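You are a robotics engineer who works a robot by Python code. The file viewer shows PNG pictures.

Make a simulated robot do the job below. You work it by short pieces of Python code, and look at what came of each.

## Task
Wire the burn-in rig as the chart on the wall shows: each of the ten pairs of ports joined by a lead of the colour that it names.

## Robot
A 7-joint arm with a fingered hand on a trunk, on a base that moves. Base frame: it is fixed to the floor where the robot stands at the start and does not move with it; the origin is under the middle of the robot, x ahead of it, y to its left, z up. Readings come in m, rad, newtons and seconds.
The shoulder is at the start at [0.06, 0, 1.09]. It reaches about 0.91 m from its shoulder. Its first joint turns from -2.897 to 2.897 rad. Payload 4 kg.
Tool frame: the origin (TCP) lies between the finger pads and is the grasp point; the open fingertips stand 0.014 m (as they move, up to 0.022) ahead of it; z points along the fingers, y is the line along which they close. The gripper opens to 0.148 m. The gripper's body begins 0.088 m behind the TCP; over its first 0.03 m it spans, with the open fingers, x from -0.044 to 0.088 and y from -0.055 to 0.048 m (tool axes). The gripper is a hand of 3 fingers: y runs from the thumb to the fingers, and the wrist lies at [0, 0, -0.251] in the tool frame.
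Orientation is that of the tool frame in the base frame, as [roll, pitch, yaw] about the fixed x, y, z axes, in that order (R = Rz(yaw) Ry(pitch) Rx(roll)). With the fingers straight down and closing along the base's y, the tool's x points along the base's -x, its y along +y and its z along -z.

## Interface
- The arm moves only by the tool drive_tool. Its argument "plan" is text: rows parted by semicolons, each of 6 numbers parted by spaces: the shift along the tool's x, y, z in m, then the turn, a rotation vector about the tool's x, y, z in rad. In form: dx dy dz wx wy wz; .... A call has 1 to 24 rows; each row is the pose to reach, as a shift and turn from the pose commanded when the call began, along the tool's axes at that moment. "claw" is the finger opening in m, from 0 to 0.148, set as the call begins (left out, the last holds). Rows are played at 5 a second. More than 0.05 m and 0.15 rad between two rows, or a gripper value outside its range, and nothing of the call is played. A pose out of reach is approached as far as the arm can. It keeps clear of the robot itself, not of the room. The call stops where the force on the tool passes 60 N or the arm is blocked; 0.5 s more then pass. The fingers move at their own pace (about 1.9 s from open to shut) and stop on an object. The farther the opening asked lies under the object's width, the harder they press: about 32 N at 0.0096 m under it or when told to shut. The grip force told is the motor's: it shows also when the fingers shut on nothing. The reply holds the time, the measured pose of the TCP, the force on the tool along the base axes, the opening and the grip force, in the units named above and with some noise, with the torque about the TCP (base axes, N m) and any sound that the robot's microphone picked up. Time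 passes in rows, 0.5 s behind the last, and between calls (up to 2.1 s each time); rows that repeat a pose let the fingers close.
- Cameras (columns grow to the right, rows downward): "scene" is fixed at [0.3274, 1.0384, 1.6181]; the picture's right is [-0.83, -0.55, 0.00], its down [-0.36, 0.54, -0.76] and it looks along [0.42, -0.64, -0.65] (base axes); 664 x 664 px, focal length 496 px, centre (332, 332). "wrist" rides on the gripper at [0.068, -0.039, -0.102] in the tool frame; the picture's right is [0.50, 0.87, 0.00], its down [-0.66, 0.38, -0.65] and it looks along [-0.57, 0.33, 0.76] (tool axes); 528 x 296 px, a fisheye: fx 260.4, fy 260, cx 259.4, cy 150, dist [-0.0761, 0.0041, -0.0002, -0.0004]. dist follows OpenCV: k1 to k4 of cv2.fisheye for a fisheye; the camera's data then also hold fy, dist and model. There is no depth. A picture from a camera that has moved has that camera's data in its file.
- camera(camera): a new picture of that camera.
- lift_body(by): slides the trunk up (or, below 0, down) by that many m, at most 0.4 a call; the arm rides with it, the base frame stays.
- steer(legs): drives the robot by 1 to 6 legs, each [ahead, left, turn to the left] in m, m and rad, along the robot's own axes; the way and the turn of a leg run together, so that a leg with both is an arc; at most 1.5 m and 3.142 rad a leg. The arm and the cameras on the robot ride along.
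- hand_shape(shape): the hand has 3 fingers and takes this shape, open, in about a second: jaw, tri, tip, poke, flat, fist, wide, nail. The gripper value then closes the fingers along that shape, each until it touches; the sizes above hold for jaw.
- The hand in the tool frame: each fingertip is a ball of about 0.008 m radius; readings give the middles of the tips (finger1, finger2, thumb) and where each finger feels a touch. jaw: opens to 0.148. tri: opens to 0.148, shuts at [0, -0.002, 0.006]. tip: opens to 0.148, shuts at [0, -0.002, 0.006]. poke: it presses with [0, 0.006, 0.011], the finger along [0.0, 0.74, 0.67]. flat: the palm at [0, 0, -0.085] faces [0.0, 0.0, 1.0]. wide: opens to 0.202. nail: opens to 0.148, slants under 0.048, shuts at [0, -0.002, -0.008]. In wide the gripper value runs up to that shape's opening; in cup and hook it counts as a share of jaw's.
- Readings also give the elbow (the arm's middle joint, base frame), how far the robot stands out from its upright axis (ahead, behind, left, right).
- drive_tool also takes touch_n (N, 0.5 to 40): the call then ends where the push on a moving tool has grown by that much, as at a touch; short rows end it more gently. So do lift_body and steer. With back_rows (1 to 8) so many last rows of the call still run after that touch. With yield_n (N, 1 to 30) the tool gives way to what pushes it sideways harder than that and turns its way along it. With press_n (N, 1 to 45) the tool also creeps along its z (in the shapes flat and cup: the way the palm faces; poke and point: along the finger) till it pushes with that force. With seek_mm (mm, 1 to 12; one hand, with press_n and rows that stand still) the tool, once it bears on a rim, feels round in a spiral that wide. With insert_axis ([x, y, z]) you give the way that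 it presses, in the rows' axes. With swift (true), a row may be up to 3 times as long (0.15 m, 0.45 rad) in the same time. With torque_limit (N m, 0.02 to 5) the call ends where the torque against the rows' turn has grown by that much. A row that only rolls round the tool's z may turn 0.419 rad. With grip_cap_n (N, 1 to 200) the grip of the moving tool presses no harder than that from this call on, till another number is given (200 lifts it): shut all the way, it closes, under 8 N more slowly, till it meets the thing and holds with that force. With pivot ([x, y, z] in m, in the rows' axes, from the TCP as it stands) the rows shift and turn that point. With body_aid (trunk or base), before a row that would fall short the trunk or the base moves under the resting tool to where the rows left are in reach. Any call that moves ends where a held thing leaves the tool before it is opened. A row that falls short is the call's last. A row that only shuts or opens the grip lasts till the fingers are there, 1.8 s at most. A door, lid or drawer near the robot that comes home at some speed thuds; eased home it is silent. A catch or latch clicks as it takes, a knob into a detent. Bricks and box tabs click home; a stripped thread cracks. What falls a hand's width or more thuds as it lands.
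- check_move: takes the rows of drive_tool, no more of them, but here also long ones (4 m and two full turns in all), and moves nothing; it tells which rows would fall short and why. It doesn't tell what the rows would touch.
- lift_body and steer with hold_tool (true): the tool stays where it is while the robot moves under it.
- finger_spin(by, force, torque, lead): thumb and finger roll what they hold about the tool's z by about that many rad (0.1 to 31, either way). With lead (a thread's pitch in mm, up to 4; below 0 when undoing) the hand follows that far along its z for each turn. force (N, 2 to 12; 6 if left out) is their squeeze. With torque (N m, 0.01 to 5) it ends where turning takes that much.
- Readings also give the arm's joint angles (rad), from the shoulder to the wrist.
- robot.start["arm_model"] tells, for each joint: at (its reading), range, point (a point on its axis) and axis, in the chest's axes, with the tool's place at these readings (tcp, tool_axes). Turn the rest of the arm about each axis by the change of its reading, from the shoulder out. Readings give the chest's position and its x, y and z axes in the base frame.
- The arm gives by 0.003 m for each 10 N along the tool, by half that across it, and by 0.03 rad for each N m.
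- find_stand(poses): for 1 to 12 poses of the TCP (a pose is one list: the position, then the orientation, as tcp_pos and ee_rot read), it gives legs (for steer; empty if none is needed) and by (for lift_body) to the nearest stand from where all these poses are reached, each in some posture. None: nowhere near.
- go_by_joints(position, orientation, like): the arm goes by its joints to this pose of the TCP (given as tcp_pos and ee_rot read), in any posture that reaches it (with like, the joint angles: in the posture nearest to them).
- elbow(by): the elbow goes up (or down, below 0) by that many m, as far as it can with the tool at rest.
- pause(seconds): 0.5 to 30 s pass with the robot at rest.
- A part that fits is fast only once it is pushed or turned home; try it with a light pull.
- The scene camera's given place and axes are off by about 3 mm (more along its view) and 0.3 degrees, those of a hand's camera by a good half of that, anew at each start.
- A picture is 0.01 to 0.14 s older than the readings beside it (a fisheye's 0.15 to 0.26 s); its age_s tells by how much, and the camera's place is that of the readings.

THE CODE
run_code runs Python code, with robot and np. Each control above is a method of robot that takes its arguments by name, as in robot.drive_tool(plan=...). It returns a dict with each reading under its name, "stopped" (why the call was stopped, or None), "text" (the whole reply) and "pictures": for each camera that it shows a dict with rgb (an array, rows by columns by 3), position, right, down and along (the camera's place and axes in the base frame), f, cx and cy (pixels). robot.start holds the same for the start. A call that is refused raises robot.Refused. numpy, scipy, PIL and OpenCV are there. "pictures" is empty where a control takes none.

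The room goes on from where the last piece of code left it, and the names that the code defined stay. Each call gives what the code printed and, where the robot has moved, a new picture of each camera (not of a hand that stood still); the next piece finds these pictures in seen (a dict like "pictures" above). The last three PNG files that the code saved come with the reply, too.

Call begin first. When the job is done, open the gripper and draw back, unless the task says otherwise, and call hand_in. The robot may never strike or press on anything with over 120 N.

Request:
begin()

```text
The code runs in /workdir/runs/start0.
time: 0.0
tcp_pos: [0.3726, 0.0389, 1.1367]
ee_rot: [-3.137, -0.001, 3.141]
contact_force: [-0.8, -0.5, 0.4]
wrist_torque: [0.01, 0.01, 0.0]
width: 0.1477
finger_force: 0.0
shape: jaw
fingertips: [[0.0711, 0.0411, 0.0062], [-0.0709, 0.0412, 0.006], [0.0005, -0.0815, 0.0058]]
joint angles: [-0.099, -0.133, 0.024, 1.939, 0.0, 1.335, -1.447]
elbow: [0.0491, -0.0005, 1.4274]
trunk travel left (down, up): [-0.525, 0.065]
robot x, y, heading: [0.0, 0.0009, 0.0]
stands out: [0.455, 0.285, 0.342, 0.261]
chest position: [0.0004, 0.0009, 1.0896]
chest axes: [[1.0, 0.0, 0.0], [0.0, 1.0, -0.0001], [0.0, 0.0001, 1.0]]
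at 0 s; pictures: scene, wrist
```

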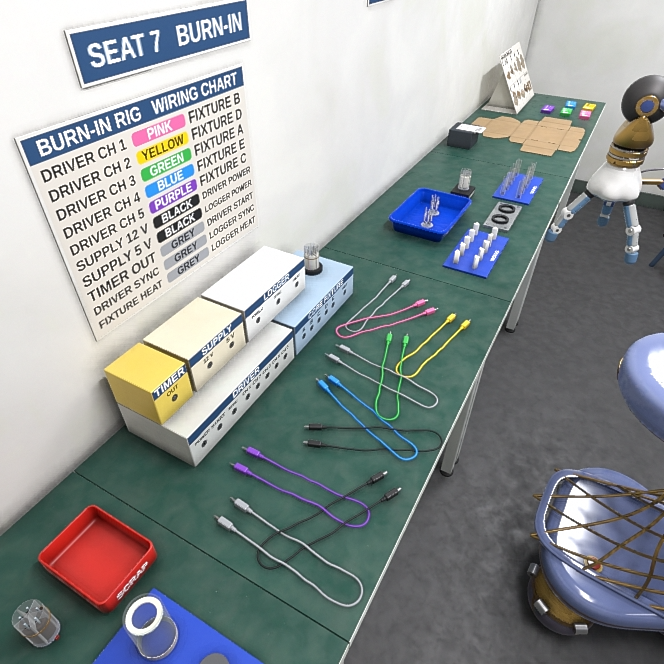

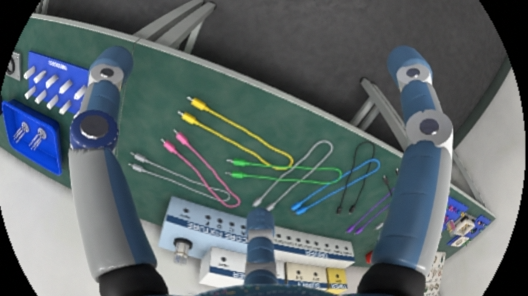

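```python
import numpy as np, cv2
from PIL import Image
s=robot.start
print({k:v for k,v in s.items() if k not in('pictures','text')})
for k,v in s['pictures'].items(): print(k,{a:b for a,b in v.items() if a!='rgb'})
def crop(im,box,sc,name):
    x0,y0,x1,y1=box
    Image.fromarray(cv2.resize(im[y0:y1,x0:x1],None,fx=sc,fy=sc,interpolation=cv2.INTER_CUBIC)).save(name)
im=s['pictures']['scene']['rgb']
crop(im,(0,40,280,350),4,'a.png')
crop(im,(90,230,370,480),4,'b.png')
crop(im,(190,260,490,620),3,'c.png')
```

```text
{'stopped': None, 'time': 0.0, 'tcp_pos': [0.3726, 0.0389, 1.1367], 'ee_rot': [-3.137, -0.001, 3.141], 'contact_force': [-0.8, -0.5, 0.4], 'wrist_torque': [0.01, 0.01, 0.0], 'width': 0.1477, 'finger_force': 0.0, 'shape': 'jaw', 'fingertips': [[0.0711, 0.0411, 0.0062], [-0.0709, 0.0412, 0.006], [0.0005, -0.0815, 0.0058]], 'joint angles': [-0.099, -0.133, 0.024, 1.939, 0.0, 1.335, -1.447], 'elbow': [0.0491, -0.0005, 1.4274], 'trunk travel left (down, up)': [-0.525, 0.065], 'robot x, y, heading': [0.0, 0.0009, 0.0], 'stands out': [0.455, 0.285, 0.342, 0.261], 'chest position': [0.0004, 0.0009, 1.0896], 'chest axes': [[1.0, 0.0, 0.0], [0.0, 1.0, -0.0001], [0.0, 0.0001, 1.0]], 'arm_model': {'at': [-0.10018, -0.13299, 0.02461, 1.93941, 0.0, 1.335, -1.44635], 'range': [[-2.86234, 2.86234], [-1.46608, 2.05949], [-2.56563, 2.56563], [0.03491, 2.56563], [-2.86234, 2.86234], [-2.00713, 2.00713], [-3.00197, 3.00197]], 'point': [[0.06, -0.0001, -0.1617], [0.06, -0.0001, 0.0002], [0.0467, -0.0014, 0.1003], [0.0515, -0.0001, 0.3387], [0.1598, 0.0135, 0.35], [0.372, 0.0399, 0.2986], [0.372, 0.0397, 0.2286]], 'axis': [[0.0, 0.0001, -1.0], [-0.1, 0.995, 0.0001], [-0.1319, -0.0133, 0.9912], [-0.1242, 0.9923, -0.0032], [0.9649, 0.12, -0.2336], [-0.1242, 0.9923, -0.0032], [0.0004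, -0.0032, -1.0]], 'slides': [False, False, False, False, False, False, False], 'tcp': [0.3721, 0.0391, 0.048], 'tool_axes': [[-1.0, -0.0001, -0.0004], [-0.0001, 1.0, -0.0032], [0.0004, -0.0032, -1.0]]}}
scene {'position': array([0.3274, 1.0384, 1.6181]), 'right': array([-0.8349, -0.5505,  0.    ]), 'down': array([-0.3567,  0.541 , -0.7616]), 'along': array([ 0.4192, -0.6358, -0.6481]), 'f': 496.1, 'cx': 332.0, 'cy': 332.0, 'age_s': 0.044}
wrist {'position': array([0.3047, 0.0013, 1.239 ]), 'right': array([-0.4999,  0.8661, -0.0028]), 'down': array([0.6551, 0.3803, 0.6529]), 'along': array([ 0.5665,  0.3245, -0.7574]), 'f': 260.4, 'cx': 259.4, 'cy': 150.0, 'fy': 260.0, 'dist': array([-0.0761,  0.0041, -0.0002, -0.0004]), 'model': 'fisheye', 'age_s': 0.205}
at 0 s; pictures: a.png, b.png, c.png
```

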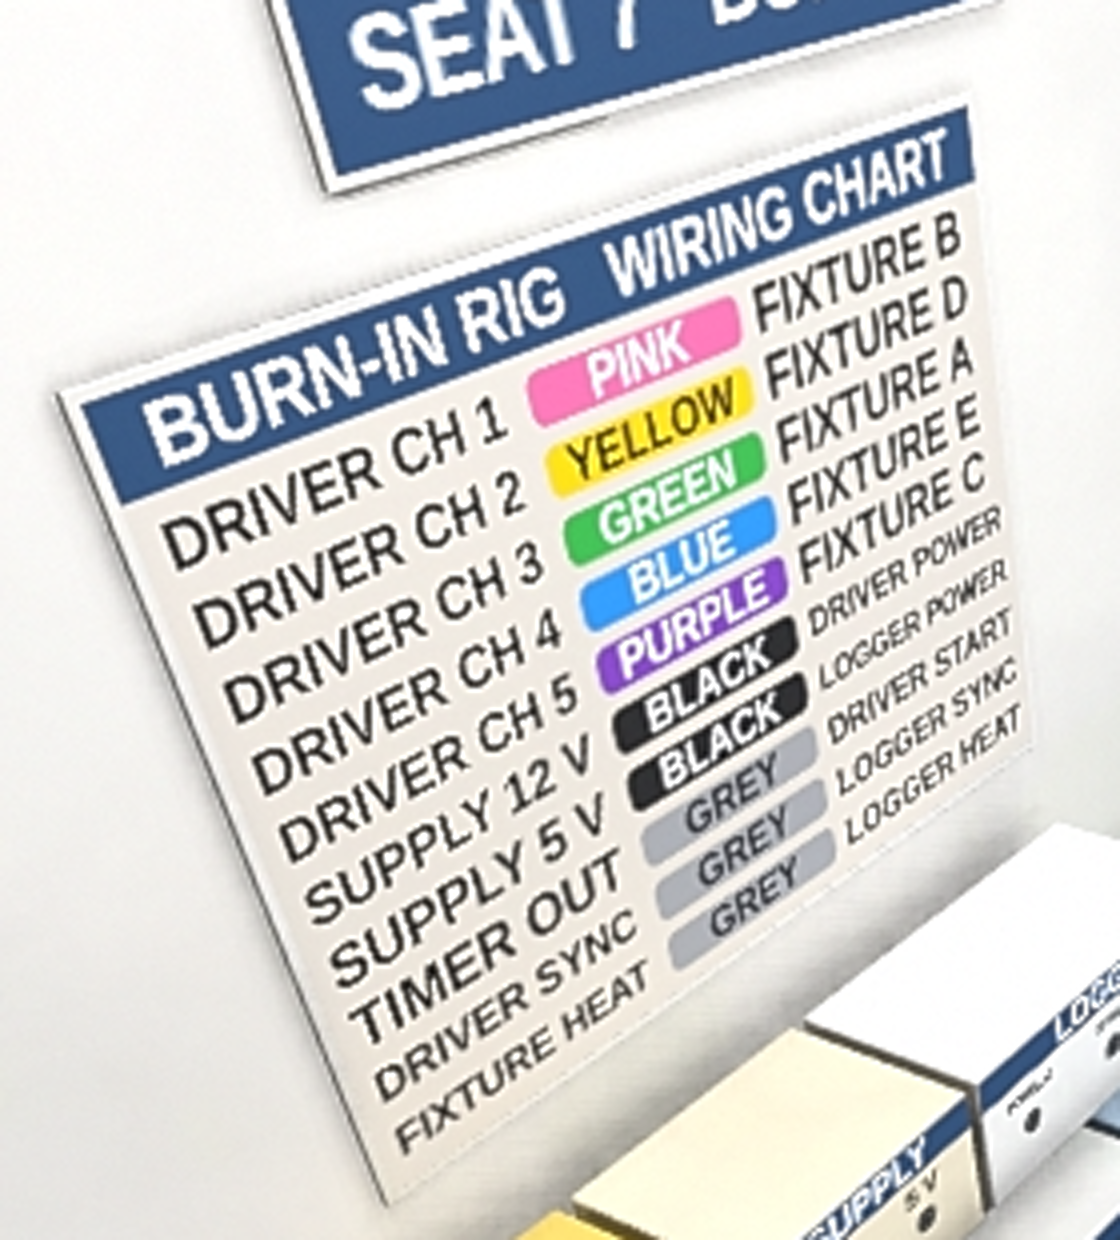

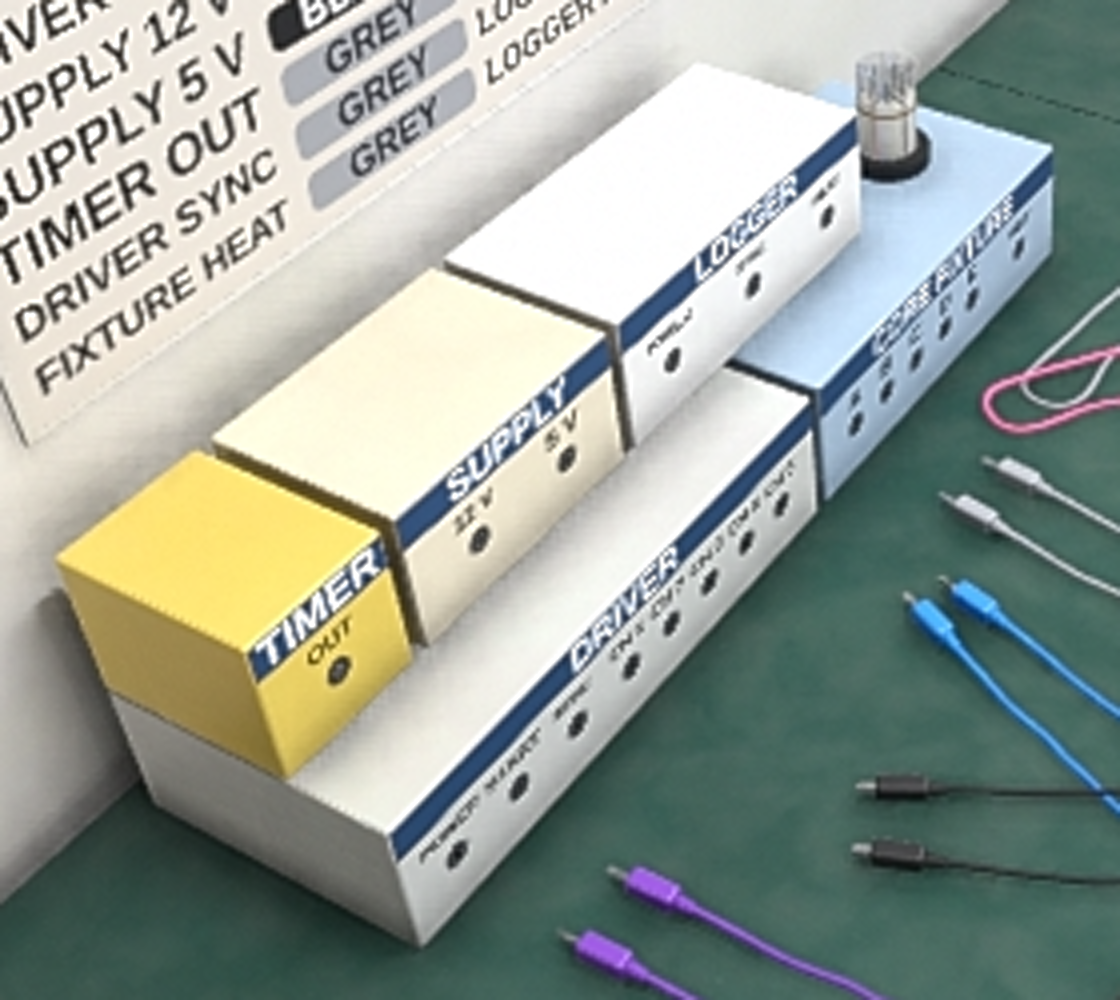

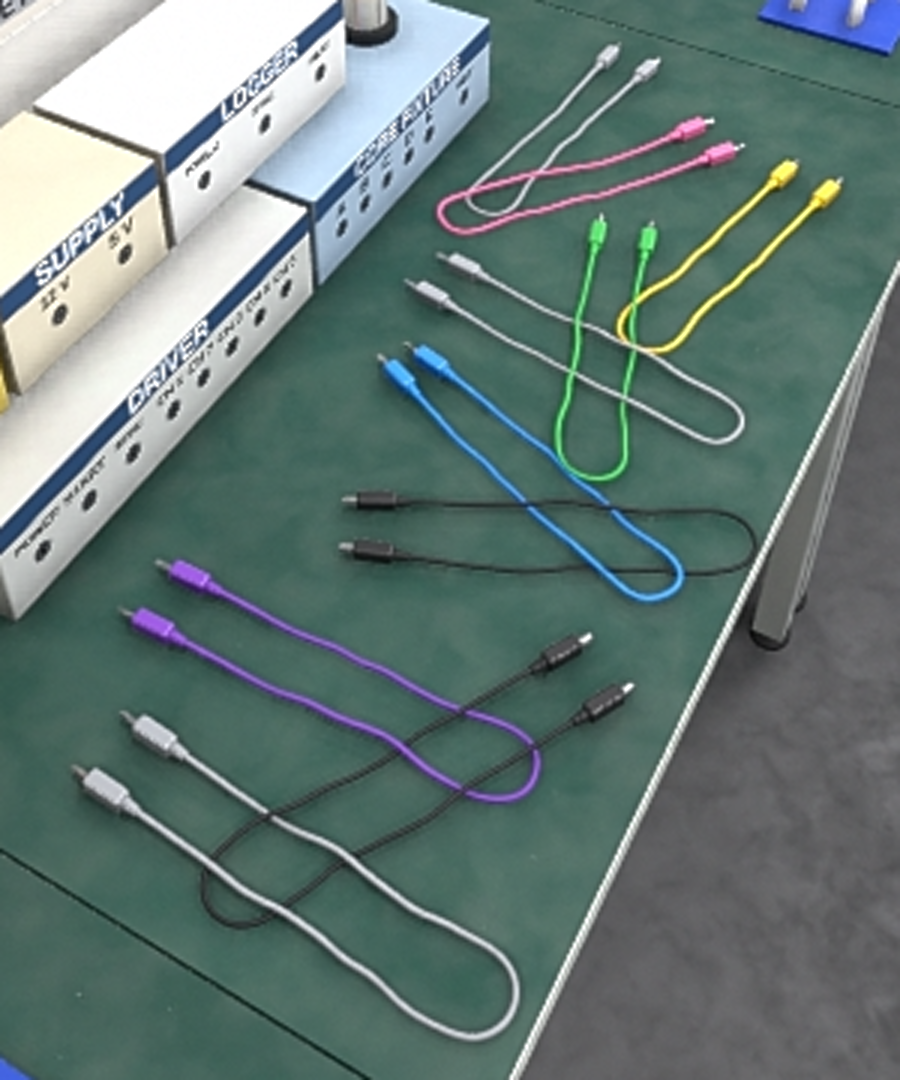

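```python
from scipy.spatial.transform import Rotation as Rot
np.set_printoptions(precision=4,suppress=True,linewidth=160)
def ray(c,u,v):
    if c.get('model')=='fisheye':
        x=(u-c['cx'])/c['f']; y=(v-c['cy'])/c['fy']; td=np.hypot(x,y); k=c['dist']; t=td
        for _ in range(20):
            t=td/(1+k[0]*t**2+k[1]*t**4+k[2]*t**6+k[3]*t**8)
        d=np.array([np.sin(t)*x/max(td,1e-9),np.sin(t)*y/max(td,1e-9),np.cos(t)])
    else:
        d=np.array([(u-c['cx'])/c['f'],(v-c['cy'])/c['f'],1.])
    d=d[0]*np.array(c['right'])+d[1]*np.array(c['down'])+d[2]*np.array(c['along'])
    return np.array(c['position']),d/np.linalg.norm(d)
def proj(c,P):
    P=np.asarray(P,float)-c['position']
    x=P@c['right'];y=P@c['down'];z=P@c['along']
    if c.get('model')=='fisheye':
        r=np.hypot(x,y);t=np.arctan2(r,z);k=c['dist']
        td=t*(1+k[0]*t**2+k[1]*t**4+k[2]*t**6+k[3]*t**8)
        r=np.maximum(r,1e-9)
        return np.stack([c['cx']+c['f']*td*x/r,c['cy']+c['fy']*td*y/r],-1)
    return np.stack([c['cx']+c['f']*x/z,c['cy']+c['f']*y/z],-1)
def tri(rays):
    A=np.zeros((3,3));b=np.zeros(3)
    for o,d in rays:
        M=np.eye(3)-np.outer(d,d);A+=M;b+=M@o
    p=np.linalg.solve(A,b)
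    return p,[float(np.linalg.norm(np.cross(p-o,d))) for o,d in rays]
def onz(c,u,v,z):
    o,d=ray(c,u,v);return o+d*(z-o[2])/d[2]
def onx(c,u,v,x):
    o,d=ray(c,u,v);return o+d*(x-o[0])/d[0]
S0=s['pictures']['scene'];W0=s['pictures']['wrist']
crop(W0['rgb'],(100,60,420,296),4,'a.png')
for a,b in [((451.3,317.7),(198.5,103.5)),((465.5,324.3),(188,118)),((420.5,302.7),(169,146.5)),((430.5,311.5),(181,137.5)),((389,337),(236,175)),((330.7,379.7),(297,207))]:
    print(tri([ray(S0,*a),ray(W0,*b)]))
```

```text
(array([0.6113, 0.021 , 0.7941]), [0.016724977396439408, 0.016724977396439775])
(array([0.5977, 0.0205, 0.8152]), [0.018604558166545635, 0.01860455816654533])
(array([0.7222, 0.0032, 0.8045]), [0.0017817711632114163, 0.0017817711632118012])
(array([0.6843, 0.0207, 0.8021]), [0.001997329822517288, 0.0019973298225172604])
(array([0.7247, 0.178 , 0.8056]), [0.0012109600000161798, 0.0012109600000163867])
(array([0.7612, 0.3841, 0.806 ]), [0.0018414483084472045, 0.0018414483084472101])
at 0 s; pictures: a.png
```

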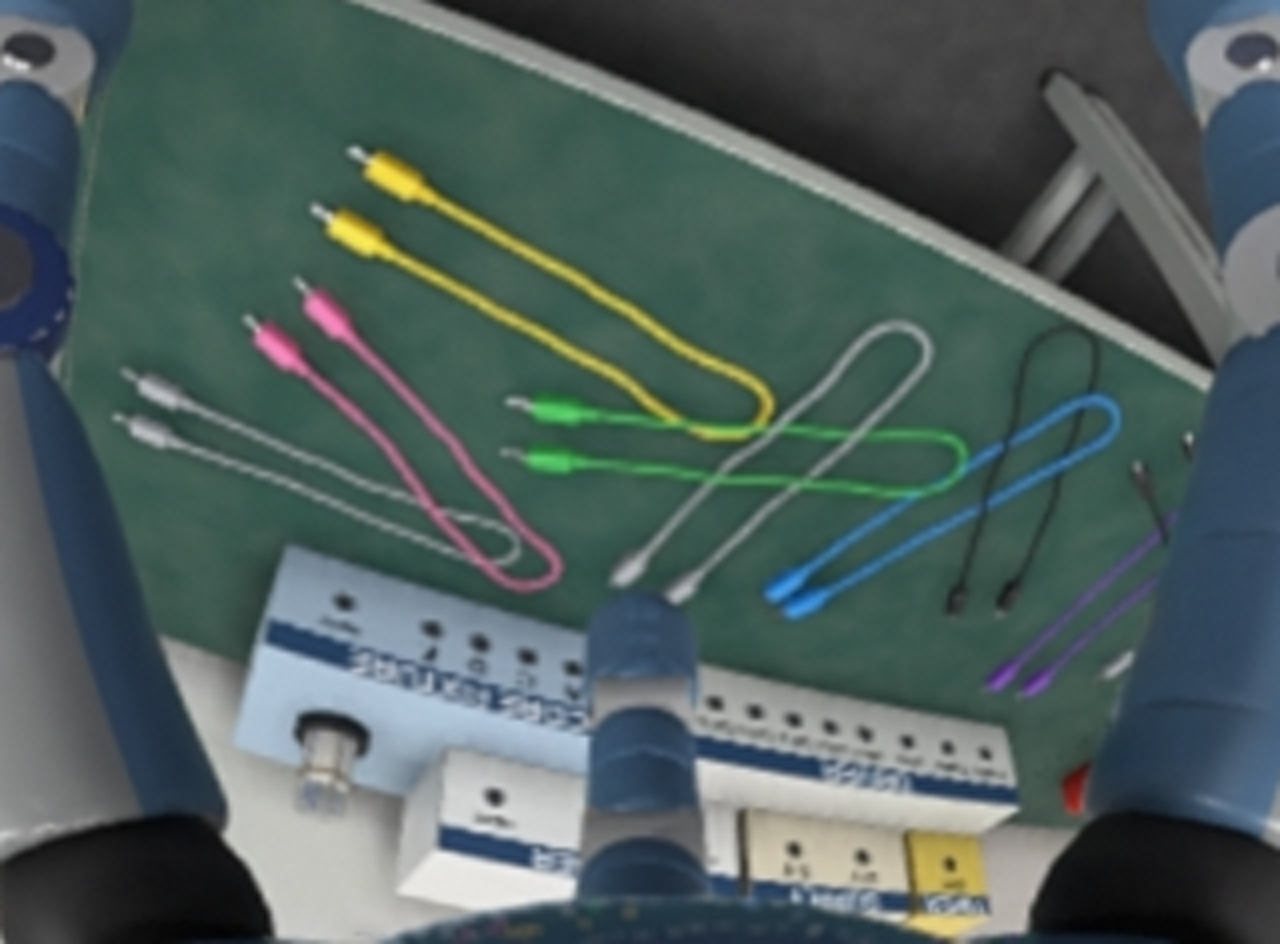

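```python
def topview(c,z,xr,yr,res=0.001,grid=0.05):
    # image up = +x, image left = +y
    xs=np.arange(xr[1],xr[0],-res);ys=np.arange(yr[1],yr[0],-res)
    X,Y=np.meshgrid(xs,ys,indexing='ij')
    P=np.stack([X,Y,np.full_like(X,z)],-1)
    uv=proj(c,P).astype(np.float32)
    im=cv2.remap(c['rgb'],uv[...,0],uv[...,1],cv2.INTER_CUBIC)
    im=np.ascontiguousarray(im)
    if grid:
        for x in np.arange(np.ceil(xr[0]/grid)*grid,xr[1],grid):
            r=int(round((xr[1]-x)/res));cv2.line(im,(0,r),(12,r),(255,255,0),1);cv2.putText(im,'%.2f'%x,(14,r+4),0,0.4,(255,255,0),1)
            for y in np.arange(np.ceil(yr[0]/grid)*grid,yr[1],grid):
                cc=int(round((yr[1]-y)/res));cv2.circle(im,(cc,r),1,(255,0,0),-1)
        for y in np.arange(np.ceil(yr[0]/grid)*grid,yr[1],grid):
            cc=int(round((yr[1]-y)/res));cv2.putText(im,'%.2f'%y,(cc-14,im.shape[0]-4),0,0.4,(255,255,0),1)
    return im
def save(im,n): Image.fromarray(im).save(n)
save(topview(S0,0.805,(0.42,1.05),(-0.12,0.92),0.0008),'a.png')
# rig corners
for nm,p in dict(bl=(90+421/4,230+946/4),bm=(90+826/4,230+499/4),br=(90+1052/4,230+252/4),back=(90+157/4,230+803/4)).items():
    print(nm,onz(S0,p[0]-.5,p[1]-.5,0.8))
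def c4(p,o): return (o[0]+p[0]/4-.375,o[1]+p[1]/4-.375)
for nm,a,b in [('heat',(1019,247),(343,602)),('E',(972,298),(432,628)),('power',(457,853),(986,753)),('start',(518,786),(948,747)),('sync',(576,722),(907,742)),('lheat',(827,215),(494,796)),('out',(338,669),(950,864)),('12',(479,539),(862,856)),('5',(566,458),(794,848))]:
    print(nm,tri([ray(S0,*c4(a,(90,230))),ray(W0,*c4(b,(100,60)))]))
```

```text
bl [0.8581 0.7151 0.8   ]
bm [0.8835 0.353  0.8   ]
br [0.9027 0.0613 0.8   ]
back [1.0346 0.728  0.8   ]
heat (array([0.9009, 0.108 , 0.8331]), [0.0004373935484610415, 0.00043739354846108233])
E (array([0.8957, 0.1733, 0.8327]), [0.00019301661876145108, 0.0001930166187613699])
power (array([0.8585, 0.6815, 0.8329]), [0.0013655392706856107, 0.0013655392706858598])
start (array([0.8624, 0.635 , 0.8327]), [0.0013643193633618, 0.001364319363361846])
sync (array([0.8663, 0.5881, 0.8338]), [0.0007638868469412377, 0.000763886846941303])
lheat (array([0.9497, 0.2524, 0.9237]), [0.00018916081313528663, 0.00018916081313540624])
out (array([0.9191, 0.6768, 0.9233]), [0.0011123315319122751, 0.0011123315319120596])
12 (array([0.9265, 0.5762, 0.9227]), [0.0008896479988581838, 0.0008896479988584061])
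5 (array([0.9315, 0.5066, 0.9226]), [0.0009617755136876243, 0.0009617755136877522])
at 0 s; pictures: a.png
```

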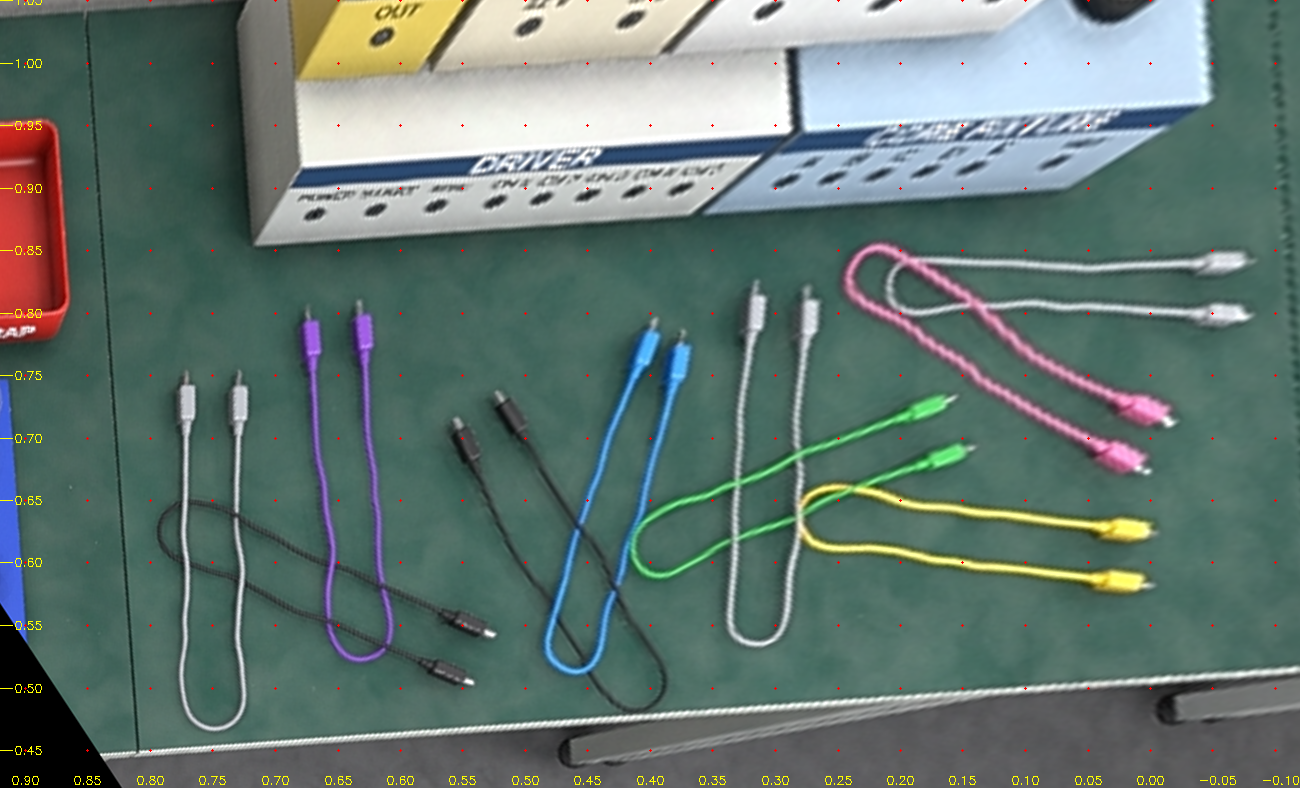

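```python
import time
t0=time.time()
ims=[];ims2=[]
for sh,w in [('tip',0.03),('tip',0.012),('nail',0.03),('nail',0.012)]:
    if robot and (w==0.03): r=robot.hand_shape(shape=sh)
    r=robot.drive_tool(plan='0 0 0 0 0 0;0 0 0 0 0 0',claw=w)
    print(sh,w,r['width'],r['fingertips'],r['time'],list(r['pictures']))
    a=robot.camera(camera='scene')['pictures']['scene']['rgb'];b=robot.camera(camera='wrist')['pictures']['wrist']['rgb']
    ims.append(cv2.resize(a[60:290,530:664],None,fx=2.5,fy=2.5,interpolation=cv2.INTER_CUBIC));ims2.append(b)
save(np.hstack(ims),'a.png');save(np.vstack([np.hstack(ims2[:2]),np.hstack(ims2[2:])]),'b.png')
print(r['text'],time.time()-t0)
```

```text
tip 0.03 0.0282 [[0.0175, 0.0103, 0.0061], [-0.0183, 0.0098, 0.0057], [-0.0001, -0.0233, 0.0064]] 3.5 []
tip 0.012 0.0135 [[0.0103, 0.0057, 0.0055], [-0.0102, 0.0057, 0.0059], [0.0001, -0.0134, 0.0052]] 4.8 []
nail 0.03 0.0289 [[0.0181, 0.0115, -0.0084], [-0.0177, 0.0116, -0.0081], [-0.0004, -0.0231, -0.008]] 8.2 []
nail 0.012 0.0115 [[0.0092, 0.0055, -0.0096], [-0.0092, 0.0049, -0.0096], [0.0001, -0.0118, -0.0094]] 9.6 []
time: 9.6
tcp_pos: [0.3726, 0.0389, 1.1366]
ee_rot: [-3.137, -0.001, 3.141]
contact_force: [-0.1, 1.2, 0.7]
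mean force: [0.3, -0.04, 0.12]
wrist_torque: [0.01, -0.01, -0.04]
width: 0.0115
finger_force: 0.1
shape: nail
fingertips: [[0.0092, 0.0055, -0.0096], [-0.0092, 0.0049, -0.0096], [0.0001, -0.0118, -0.0094]]
joint angles: [-0.099, -0.133, 0.024, 1.939, 0.0, 1.335, -1.447]
elbow: [0.0491, -0.0005, 1.4274]
joints allow a turn about the tool's z of: [4.538, -1.571]
trunk travel left (down, up): [-0.525, 0.065]
robot x, y, heading: [0.0, 0.0009, 0.0]
stands out: [0.434, 0.285, 0.342, 0.261]
chest position: [0.0004, 0.0009, 1.0896]
chest axes: [[1.0, 0.0, 0.0], [0.0, 1.0, -0.0001], [0.0, 0.0001, 1.0]] 10.663333177566528
at 10 s; pictures: scene, wrist, a.png, b.png
```

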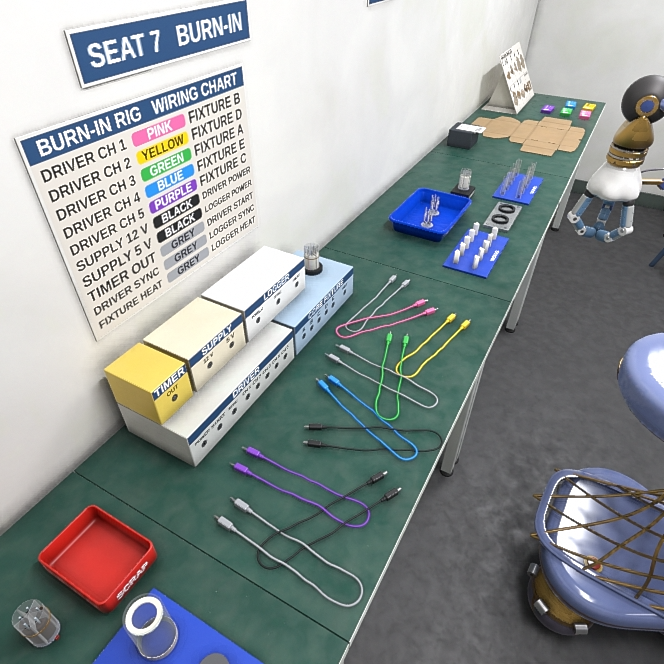

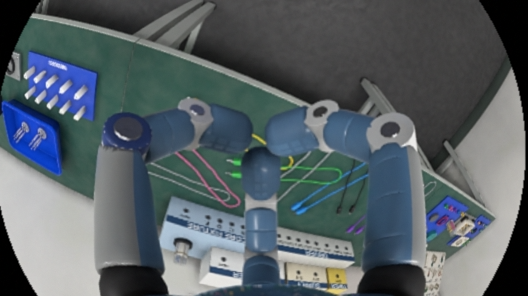

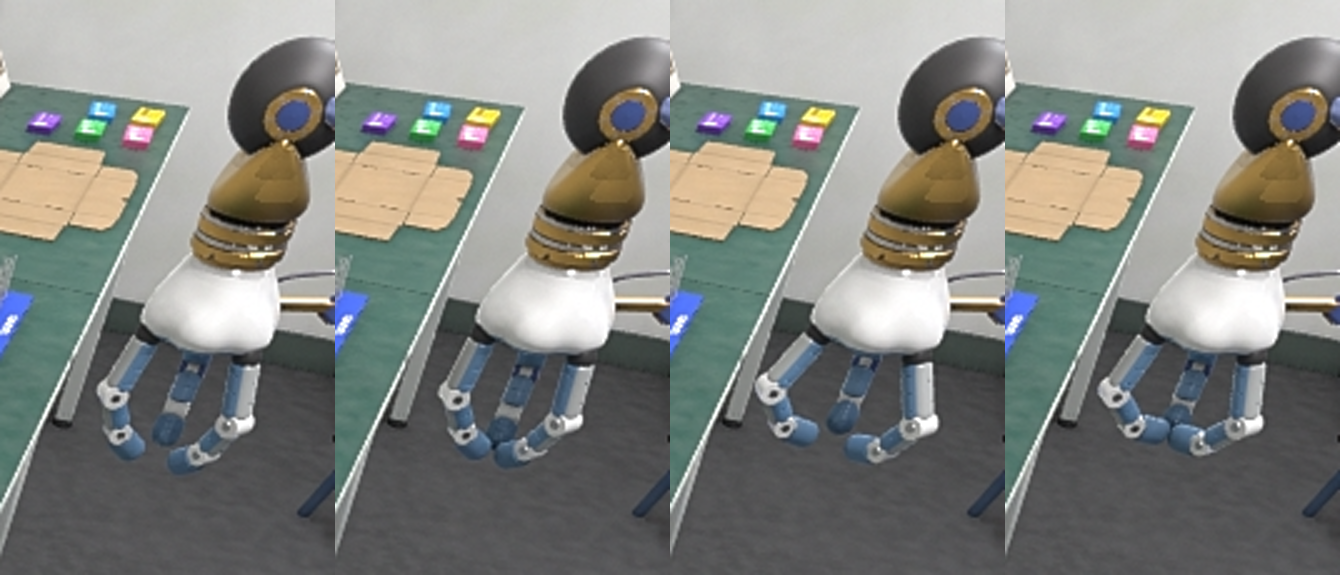

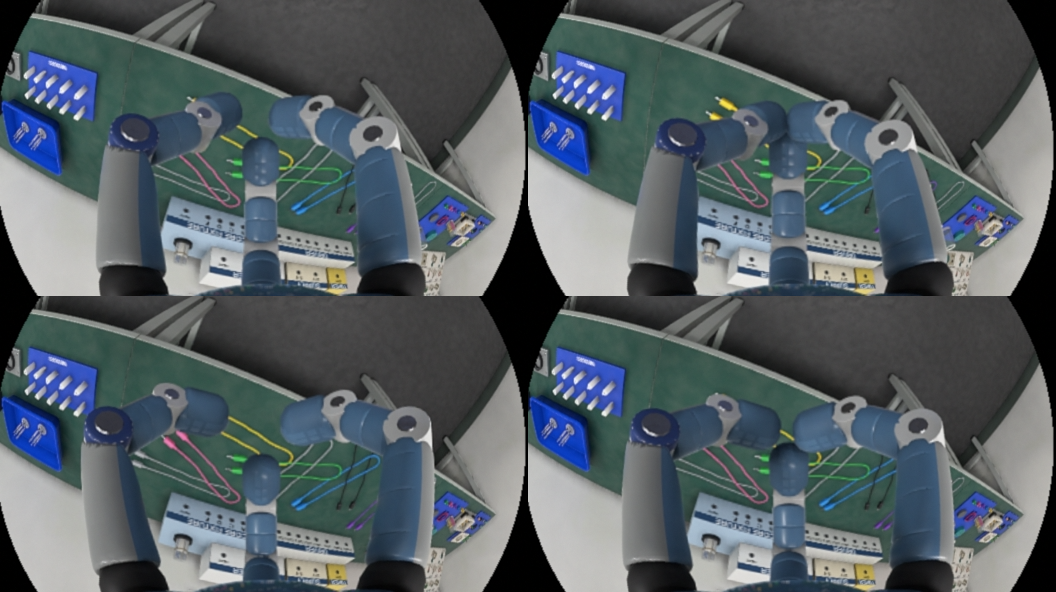

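```python
def Rof(r): return Rot.from_euler('xyz',r['ee_rot']).as_matrix()
def cam(n): return robot.camera(camera=n)['pictures'][n]
ims=[];ims2=[];shp={}
for sh,w in [('jaw',0.024),('tri',0.024),('tip',0.024),('poke',None),('flat',None),('fist',None)]:
    r=robot.hand_shape(shape=sh)
    if w: r=robot.drive_tool(plan=';'.join(['0 0 0 0 0 0']*8),claw=w)
    r=robot.pause(seconds=0.5)
    print(sh,w,r['width'],r['fingertips'],r['time'])
    a=cam('scene');b=cam('wrist');shp[sh]=(a,b,r)
    ims.append(cv2.resize(a['rgb'][150:270,540:664],None,fx=3.5,fy=3.5,interpolation=cv2.INTER_CUBIC));ims2.append(b['rgb'])
save(np.vstack([np.hstack(ims[:3]),np.hstack(ims[3:])]),'a.png');save(np.vstack([np.hstack(ims2[:2]),np.hstack(ims2[2:4]),np.hstack(ims2[4:])]),'b.png')
```

```text
jaw 0.024 0.0238 [[0.0172, 0.01, 0.0056], [-0.0169, 0.0105, 0.0057], [-0.0006, -0.0199, 0.0059]] 14.8
tri 0.024 0.0233 [[0.0172, 0.0097, 0.006], [-0.0175, 0.0104, 0.0052], [0.0004, -0.0195, 0.0058]] 20.4
tip 0.024 0.0247 [[0.017, 0.01, 0.006], [-0.0179, 0.0099, 0.0061], [-0.0001, -0.0198, 0.0069]] 25.9
poke None 0.0 [[0.017, 0.009, -0.0324], [-0.0175, 0.01, -0.0334], [0.0002, 0.0007, 0.0059]] 28.0
flat None 0.1421 [[0.0117, 0.0123, 0.0142], [-0.0156, 0.0082, 0.0152], [0.0002, 0.0332, -0.0105]] 29.4
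fist None 0.0002 [[-0.0161, -0.0106, -0.0187], [0.0144, -0.0214, -0.0387], [0.0001, 0.0348, -0.0397]] 30.8
at 31 s; pictures: scene, wrist, a.png, b.png
```

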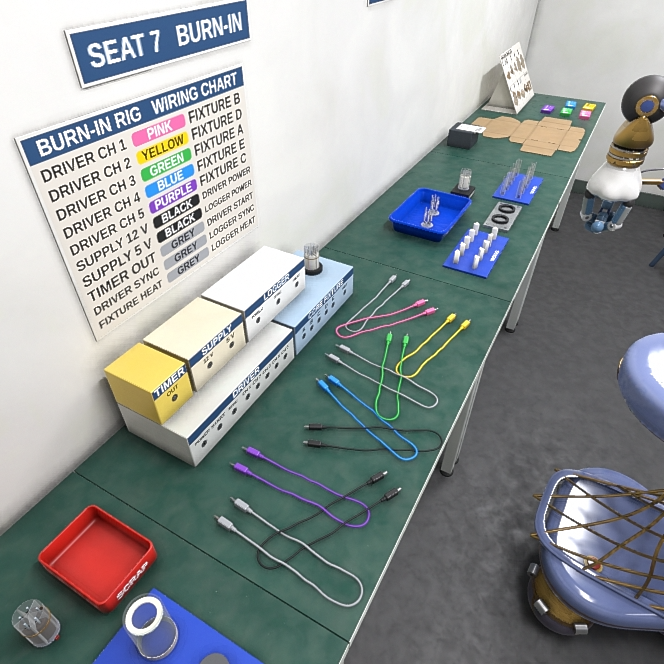

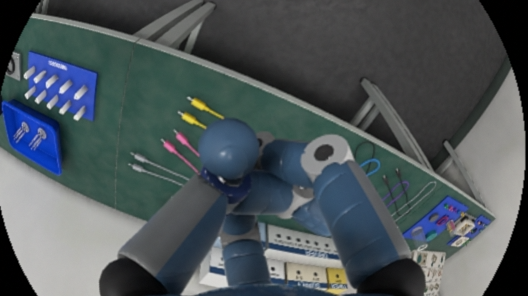

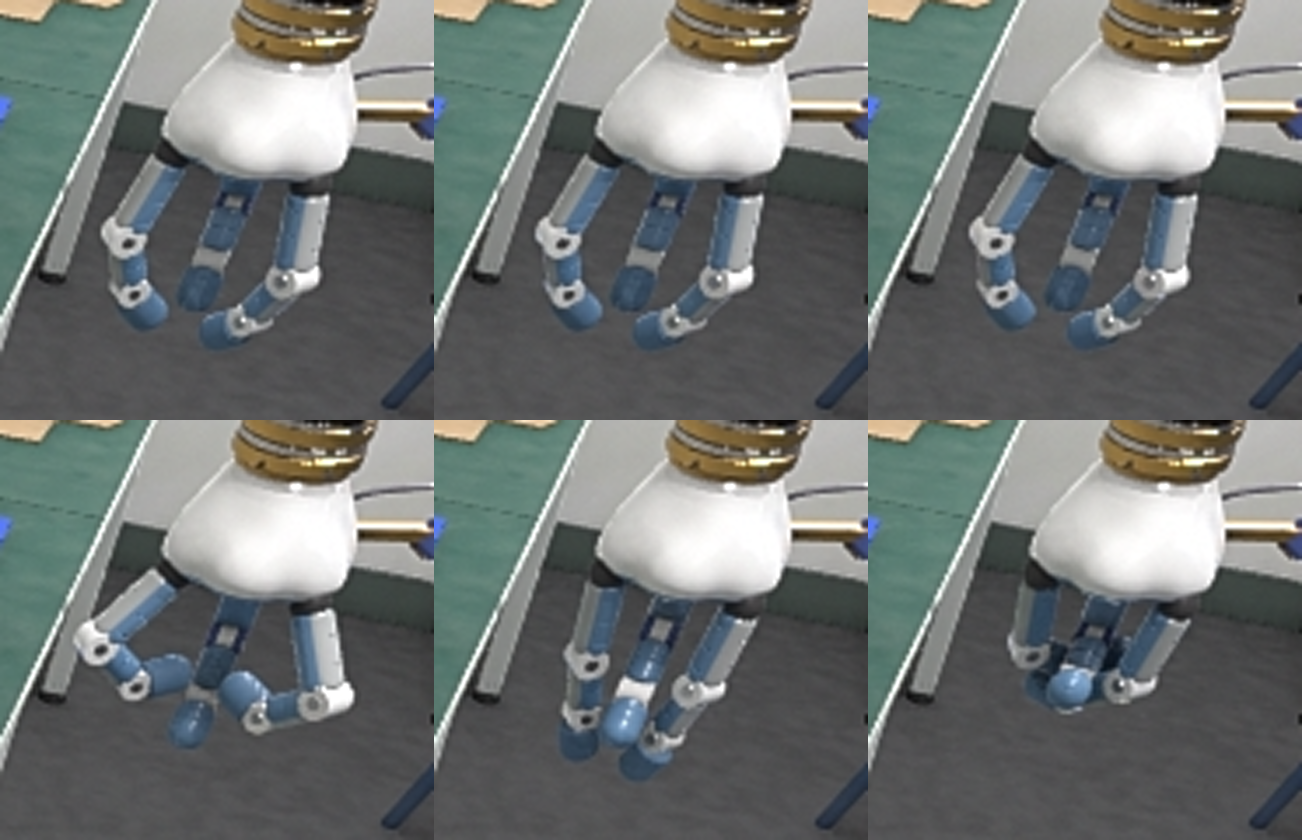

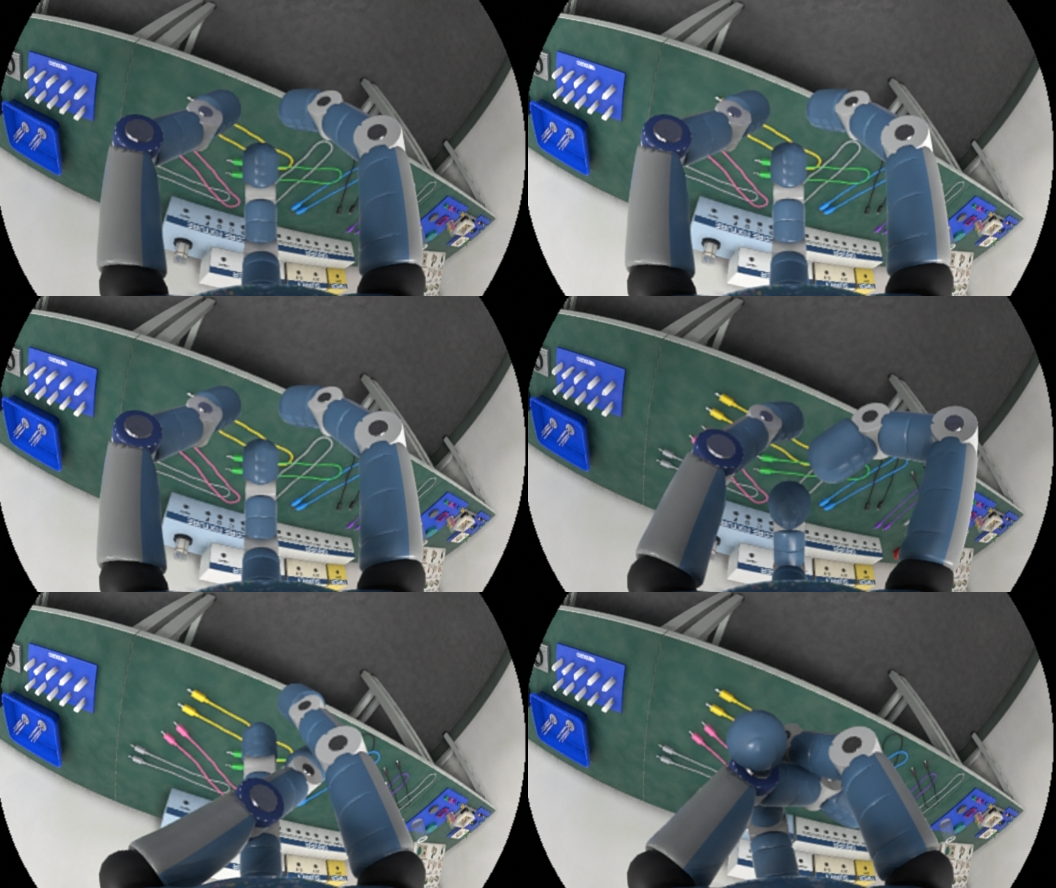

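```python
a,b,r=shp['jaw'];R=Rof(r);p=np.array(r['tcp_pos'])
def toolcam(b,r):
    R=Rof(r);p=np.array(r['tcp_pos']);c=dict(b)
    c['position']=R.T@(b['position']-p)
    for k in('right','down','along'):c[k]=R.T@b[k]
    return c
TC=toolcam(b,r);print({k:v for k,v in TC.items() if k!='rgb'})
e=np.array([.866,.5,0]);n=np.array([.5,-.866,0])
for nm,uv,off in [('pip',(378,132),.0085),('dip',(325,101),.008),('tip',(296,105),0),('tipend',(279,105),0),('mcp',(388,268),0)]:
    o,d=ray(TC,*uv);P=o+d*(off-o@n)/(d@n);print(nm,P@e,P[2])
print(proj(TC,np.array(r['fingertips'])))
crop(b['rgb'],(80,60,440,296),3.5,'a.png')
r=robot.hand_shape(shape='jaw');print(r['text'])
```

```text
{'position': array([ 0.068 , -0.0381, -0.1021]), 'right': array([ 0.5004,  0.8658, -0.0007]), 'down': array([-0.6542,  0.3777, -0.6553]), 'along': array([-0.5671,  0.3283,  0.7553]), 'f': 260.4, 'cx': 259.4, 'cy': 150.0, 'fy': 260.0, 'dist': array([-0.0761,  0.0041, -0.0002, -0.0004]), 'model': 'fisheye', 'age_s': 0.179}
pip 0.05010712818294906 -0.04076195323021618
dip 0.03721927803744962 -0.010657558000646772
tip 0.02244194293052584 0.009313714787172259
tipend 0.013296465039514805 0.01667381497873445
mcp 0.03939869439276242 -0.08135212603964061
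[[292.3138 111.0669]
 [258.5747 155.8529]
 [221.7088 111.6081]]
time: 31.7
tcp_pos: [0.3726, 0.0389, 1.1366]
ee_rot: [-3.137, -0.001, 3.141]
contact_force: [-0.7, -0.2, 0.4]
wrist_torque: [0.02, -0.01, 0.02]
width: 0.147
finger_force: 0.1
shape: jaw
fingertips: [[0.0588, 0.032, 0.0108], [-0.0586, 0.0283, 0.0117], [0.0002, -0.0715, 0.0099]]
joint angles: [-0.099, -0.133, 0.024, 1.939, 0.0, 1.335, -1.447]
elbow: [0.0491, -0.0005, 1.4274]
trunk travel left (down, up): [-0.525, 0.065]
robot x, y, heading: [0.0, 0.0009, 0.0]
stands out: [0.445, 0.285, 0.342, 0.261]
chest position: [0.0004, 0.0009, 1.0896]
chest axes: [[1.0, 0.0, 0.0], [0.0, 1.0, -0.0001], [0.0, 0.0001, 1.0]]
at 32 s; pictures: scene, wrist, a.png
```

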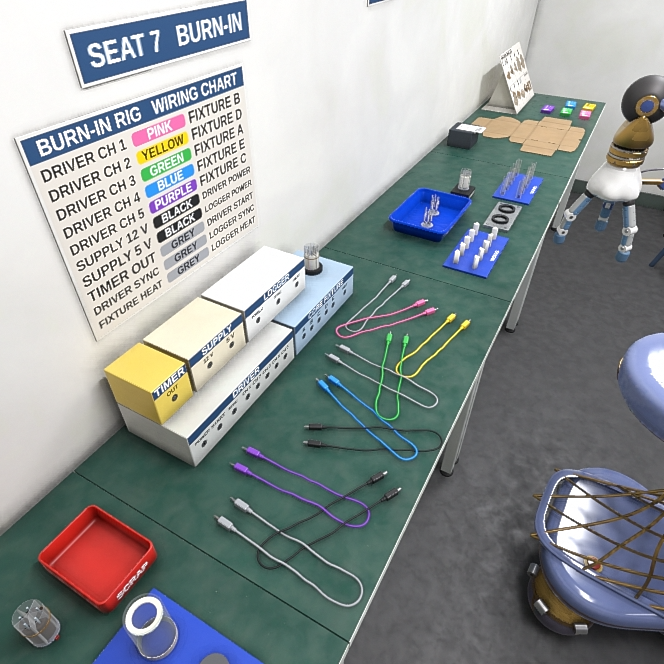

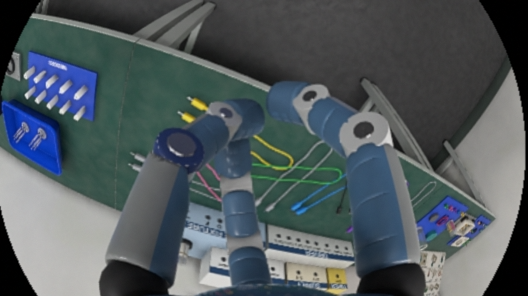

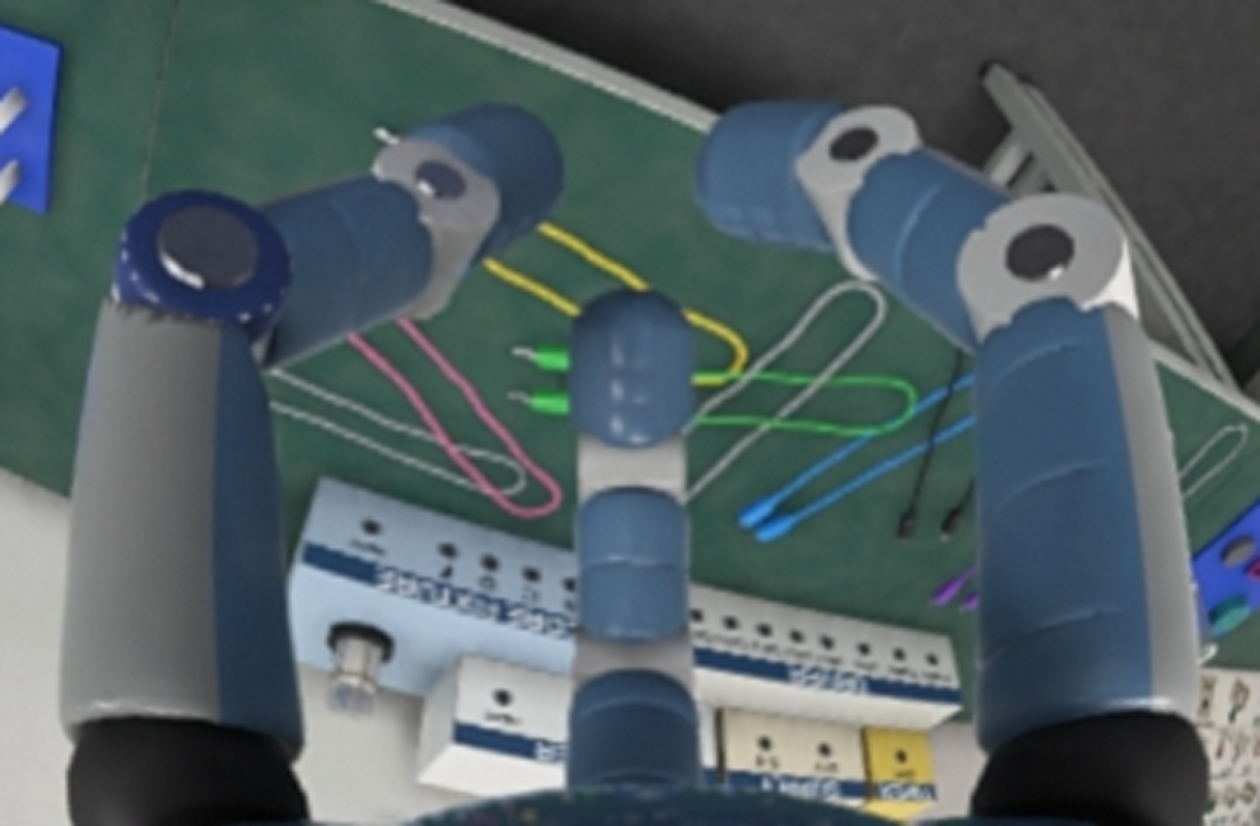

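```python
print(onz(S0,447,472,0),onz(S0,510,330,0),onz(S0,560,625,0.02),onz(S0,530,565,0.05),onz(S0,535,500,0.3),onz(S0,560,470,0.3))
class G: pass
g=G(); g.r=r
def upd(r): g.r=r; return r
def pose(): return np.array(g.r['tcp_pos']),Rof(g.r)
def brief(r=None):
    r=r or g.r
    print('t',r['time'],'p',r['tcp_pos'],'rot',r['ee_rot'],'F',r.get('mean force',r['contact_force']),'w',r['width'],'gf',r['finger_force'],'stop',r['stopped'])
    base={'time','tcp_pos','ee_rot','contact_force','wrist_torque','width','finger_force','shape','fingertips','joint angles','elbow','trunk travel left (down, up)','robot x, y, heading','stands out','chest position','chest axes','mean force','text','pictures','stopped',"joints allow a turn about the tool's z of"}
    for l in r['text'].split('\n'):
        if l.split(':')[0] not in base: print('   >',l)
def rows_for(p0,R0,wps,step,astep):
    rows=[];pa,Ra=p0,R0
    for pb,Rb in wps:
        rv=Rot.from_matrix(Ra.T@Rb).as_rotvec()
        n=max(1,int(np.ceil(max(np.linalg.norm(pb-pa)/step,np.linalg.norm(rv)/astep)-1e-6)))
        for i in range(1,n+1):
            rows.append((pa+(pb-pa)*i/n,Ra@Rot.from_rotvec(rv*i/n).as_matrix()))
        pa,Ra=pb,Rb
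    return rows
def plan_of(p0,R0,rows):
    return ';'.join(' '.join('%.5f'%v for v in np.r_[R0.T@(p-p0),Rot.from_matrix(R0.T@R).as_rotvec()]) for p,R in rows)
def path(wps,step=0.03,astep=0.12,hold=0,**kw):
    p0,R0=pose()
    wps=[(np.array(p,float),R0 if R is None else R) for p,R in wps]
    rows=rows_for(p0,R0,wps,step,astep)+[wps[-1]]*hold
    while rows:
        ch,rows=rows[:24],rows[24:]
        r=upd(robot.drive_tool(plan=plan_of(p0,R0,ch),**kw))
        if r['stopped']: print('STOPPED',r['stopped']);return r
        p0,R0=ch[-1]
        if rows and np.linalg.norm(p0-r['tcp_pos'])>0.01: print('SHORT');brief();return r
    return r
def move(p,R=None,**kw): return path([(p,R)],**kw)
def rel(d,**kw):
    p,R=pose();return move(p+np.array(d),R,**kw)
def claw(w,n=3,**kw): return upd(robot.drive_tool(plan=';'.join(['0 0 0 0 0 0']*n),claw=w,**kw))
def check(wps):
    p0,R0=pose();return robot.check_move(plan=plan_of(p0,R0,[(np.array(p,float),R) for p,R in wps]))['text']
def Rz(a):return Rot.from_euler('z',a).as_matrix()
def Ry(a):return Rot.from_euler('y',a).as_matrix()
def Rx(a):return Rot.from_euler('x',a).as_matrix()
DOWN=np.diag([-1.,1,-1])
d2r=np.pi/180
r=upd(robot.steer(legs=[[0.08,0.35,0]]));brief();print(r['text'])
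```

```text
[ 0.5618 -0.1067  0.    ] [ 0.6311 -1.0575  0.    ] [0.0724 0.2098 0.02  ] [0.2003 0.1007 0.05  ] [0.2645 0.0522 0.3   ] [ 0.2297 -0.0933  0.3   ]
t 34.5 p [0.4511, 0.3992, 1.1373] rot [-3.14, 0.001, -3.136] F [-0.4, 0.0, -0.3] w 0.1479 gf 0.2 stop None
time: 34.5
tcp_pos: [0.4511, 0.3992, 1.1373]
ee_rot: [-3.14, 0.001, -3.136]
contact_force: [-0.4, 0.0, -0.3]
wrist_torque: [0.0, 0.0, 0.01]
width: 0.1479
finger_force: 0.2
shape: jaw
fingertips: [[0.0714, 0.041, 0.0062], [-0.0717, 0.0416, 0.0063], [0.0006, -0.0815, 0.0063]]
joint angles: [-0.099, -0.133, 0.024, 1.939, 0.0, 1.335, -1.447]
elbow: [0.1271, 0.3568, 1.4284]
trunk travel left (down, up): [-0.525, 0.065]
robot x, y, heading: [0.0827, 0.3573, 0.01]
stands out: [0.456, 0.325, 0.342, 0.325]
chest position: [0.0801, 0.3568, 1.0896]
chest axes: [[1.0, 0.0074, 0.0], [-0.0074, 1.0, -0.0005], [0.0, 0.0005, 1.0]]
at 34 s; pictures: scene, wrist
```

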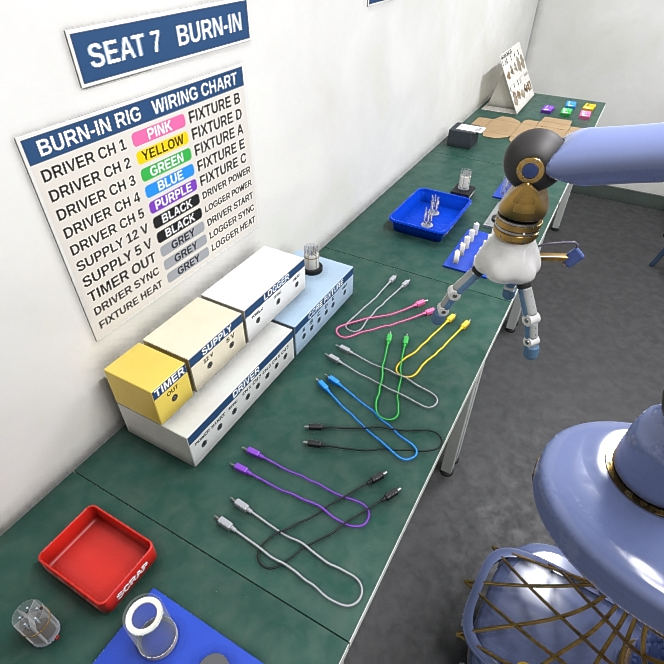

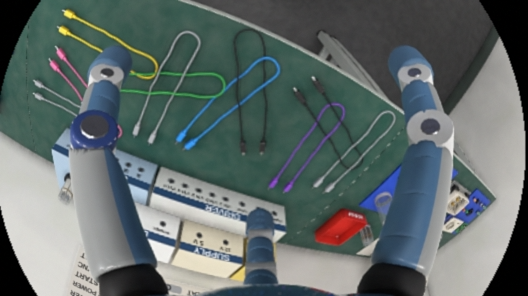

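```python
RL=Rz(-26*d2r)@DOWN
print(check([((0.70,0.35,0.98),RL),((0.74,0.33,0.87),RL)]))
path([((0.68,0.35,1.0),RL),((0.74,0.33,0.87),RL)]);brief()
views=[]
def snap(n='w.png',sc=2.5,wait=0.5):
    if wait: upd(robot.pause(seconds=wait))
    c=cam('wrist');c['r']=g.r;views.append(c)
    if n: save(cv2.resize(c['rgb'],None,fx=sc,fy=sc,interpolation=cv2.INTER_CUBIC),n)
    return c
c=snap('a.png')
```

```text
every row is in reach
fingertips at the last pose, as now bent (base frame): [[0.693, 0.397, 0.864], [0.821, 0.335, 0.864], [0.703, 0.256, 0.865]]
t 38.0 p [0.7389, 0.3277, 0.8706] rot [-3.138, 0.001, 2.693] F [-0.4, -0.4, 0.2] w 0.1479 gf 0.0 stop None
at 39 s; pictures: scene, wrist, a.png
```

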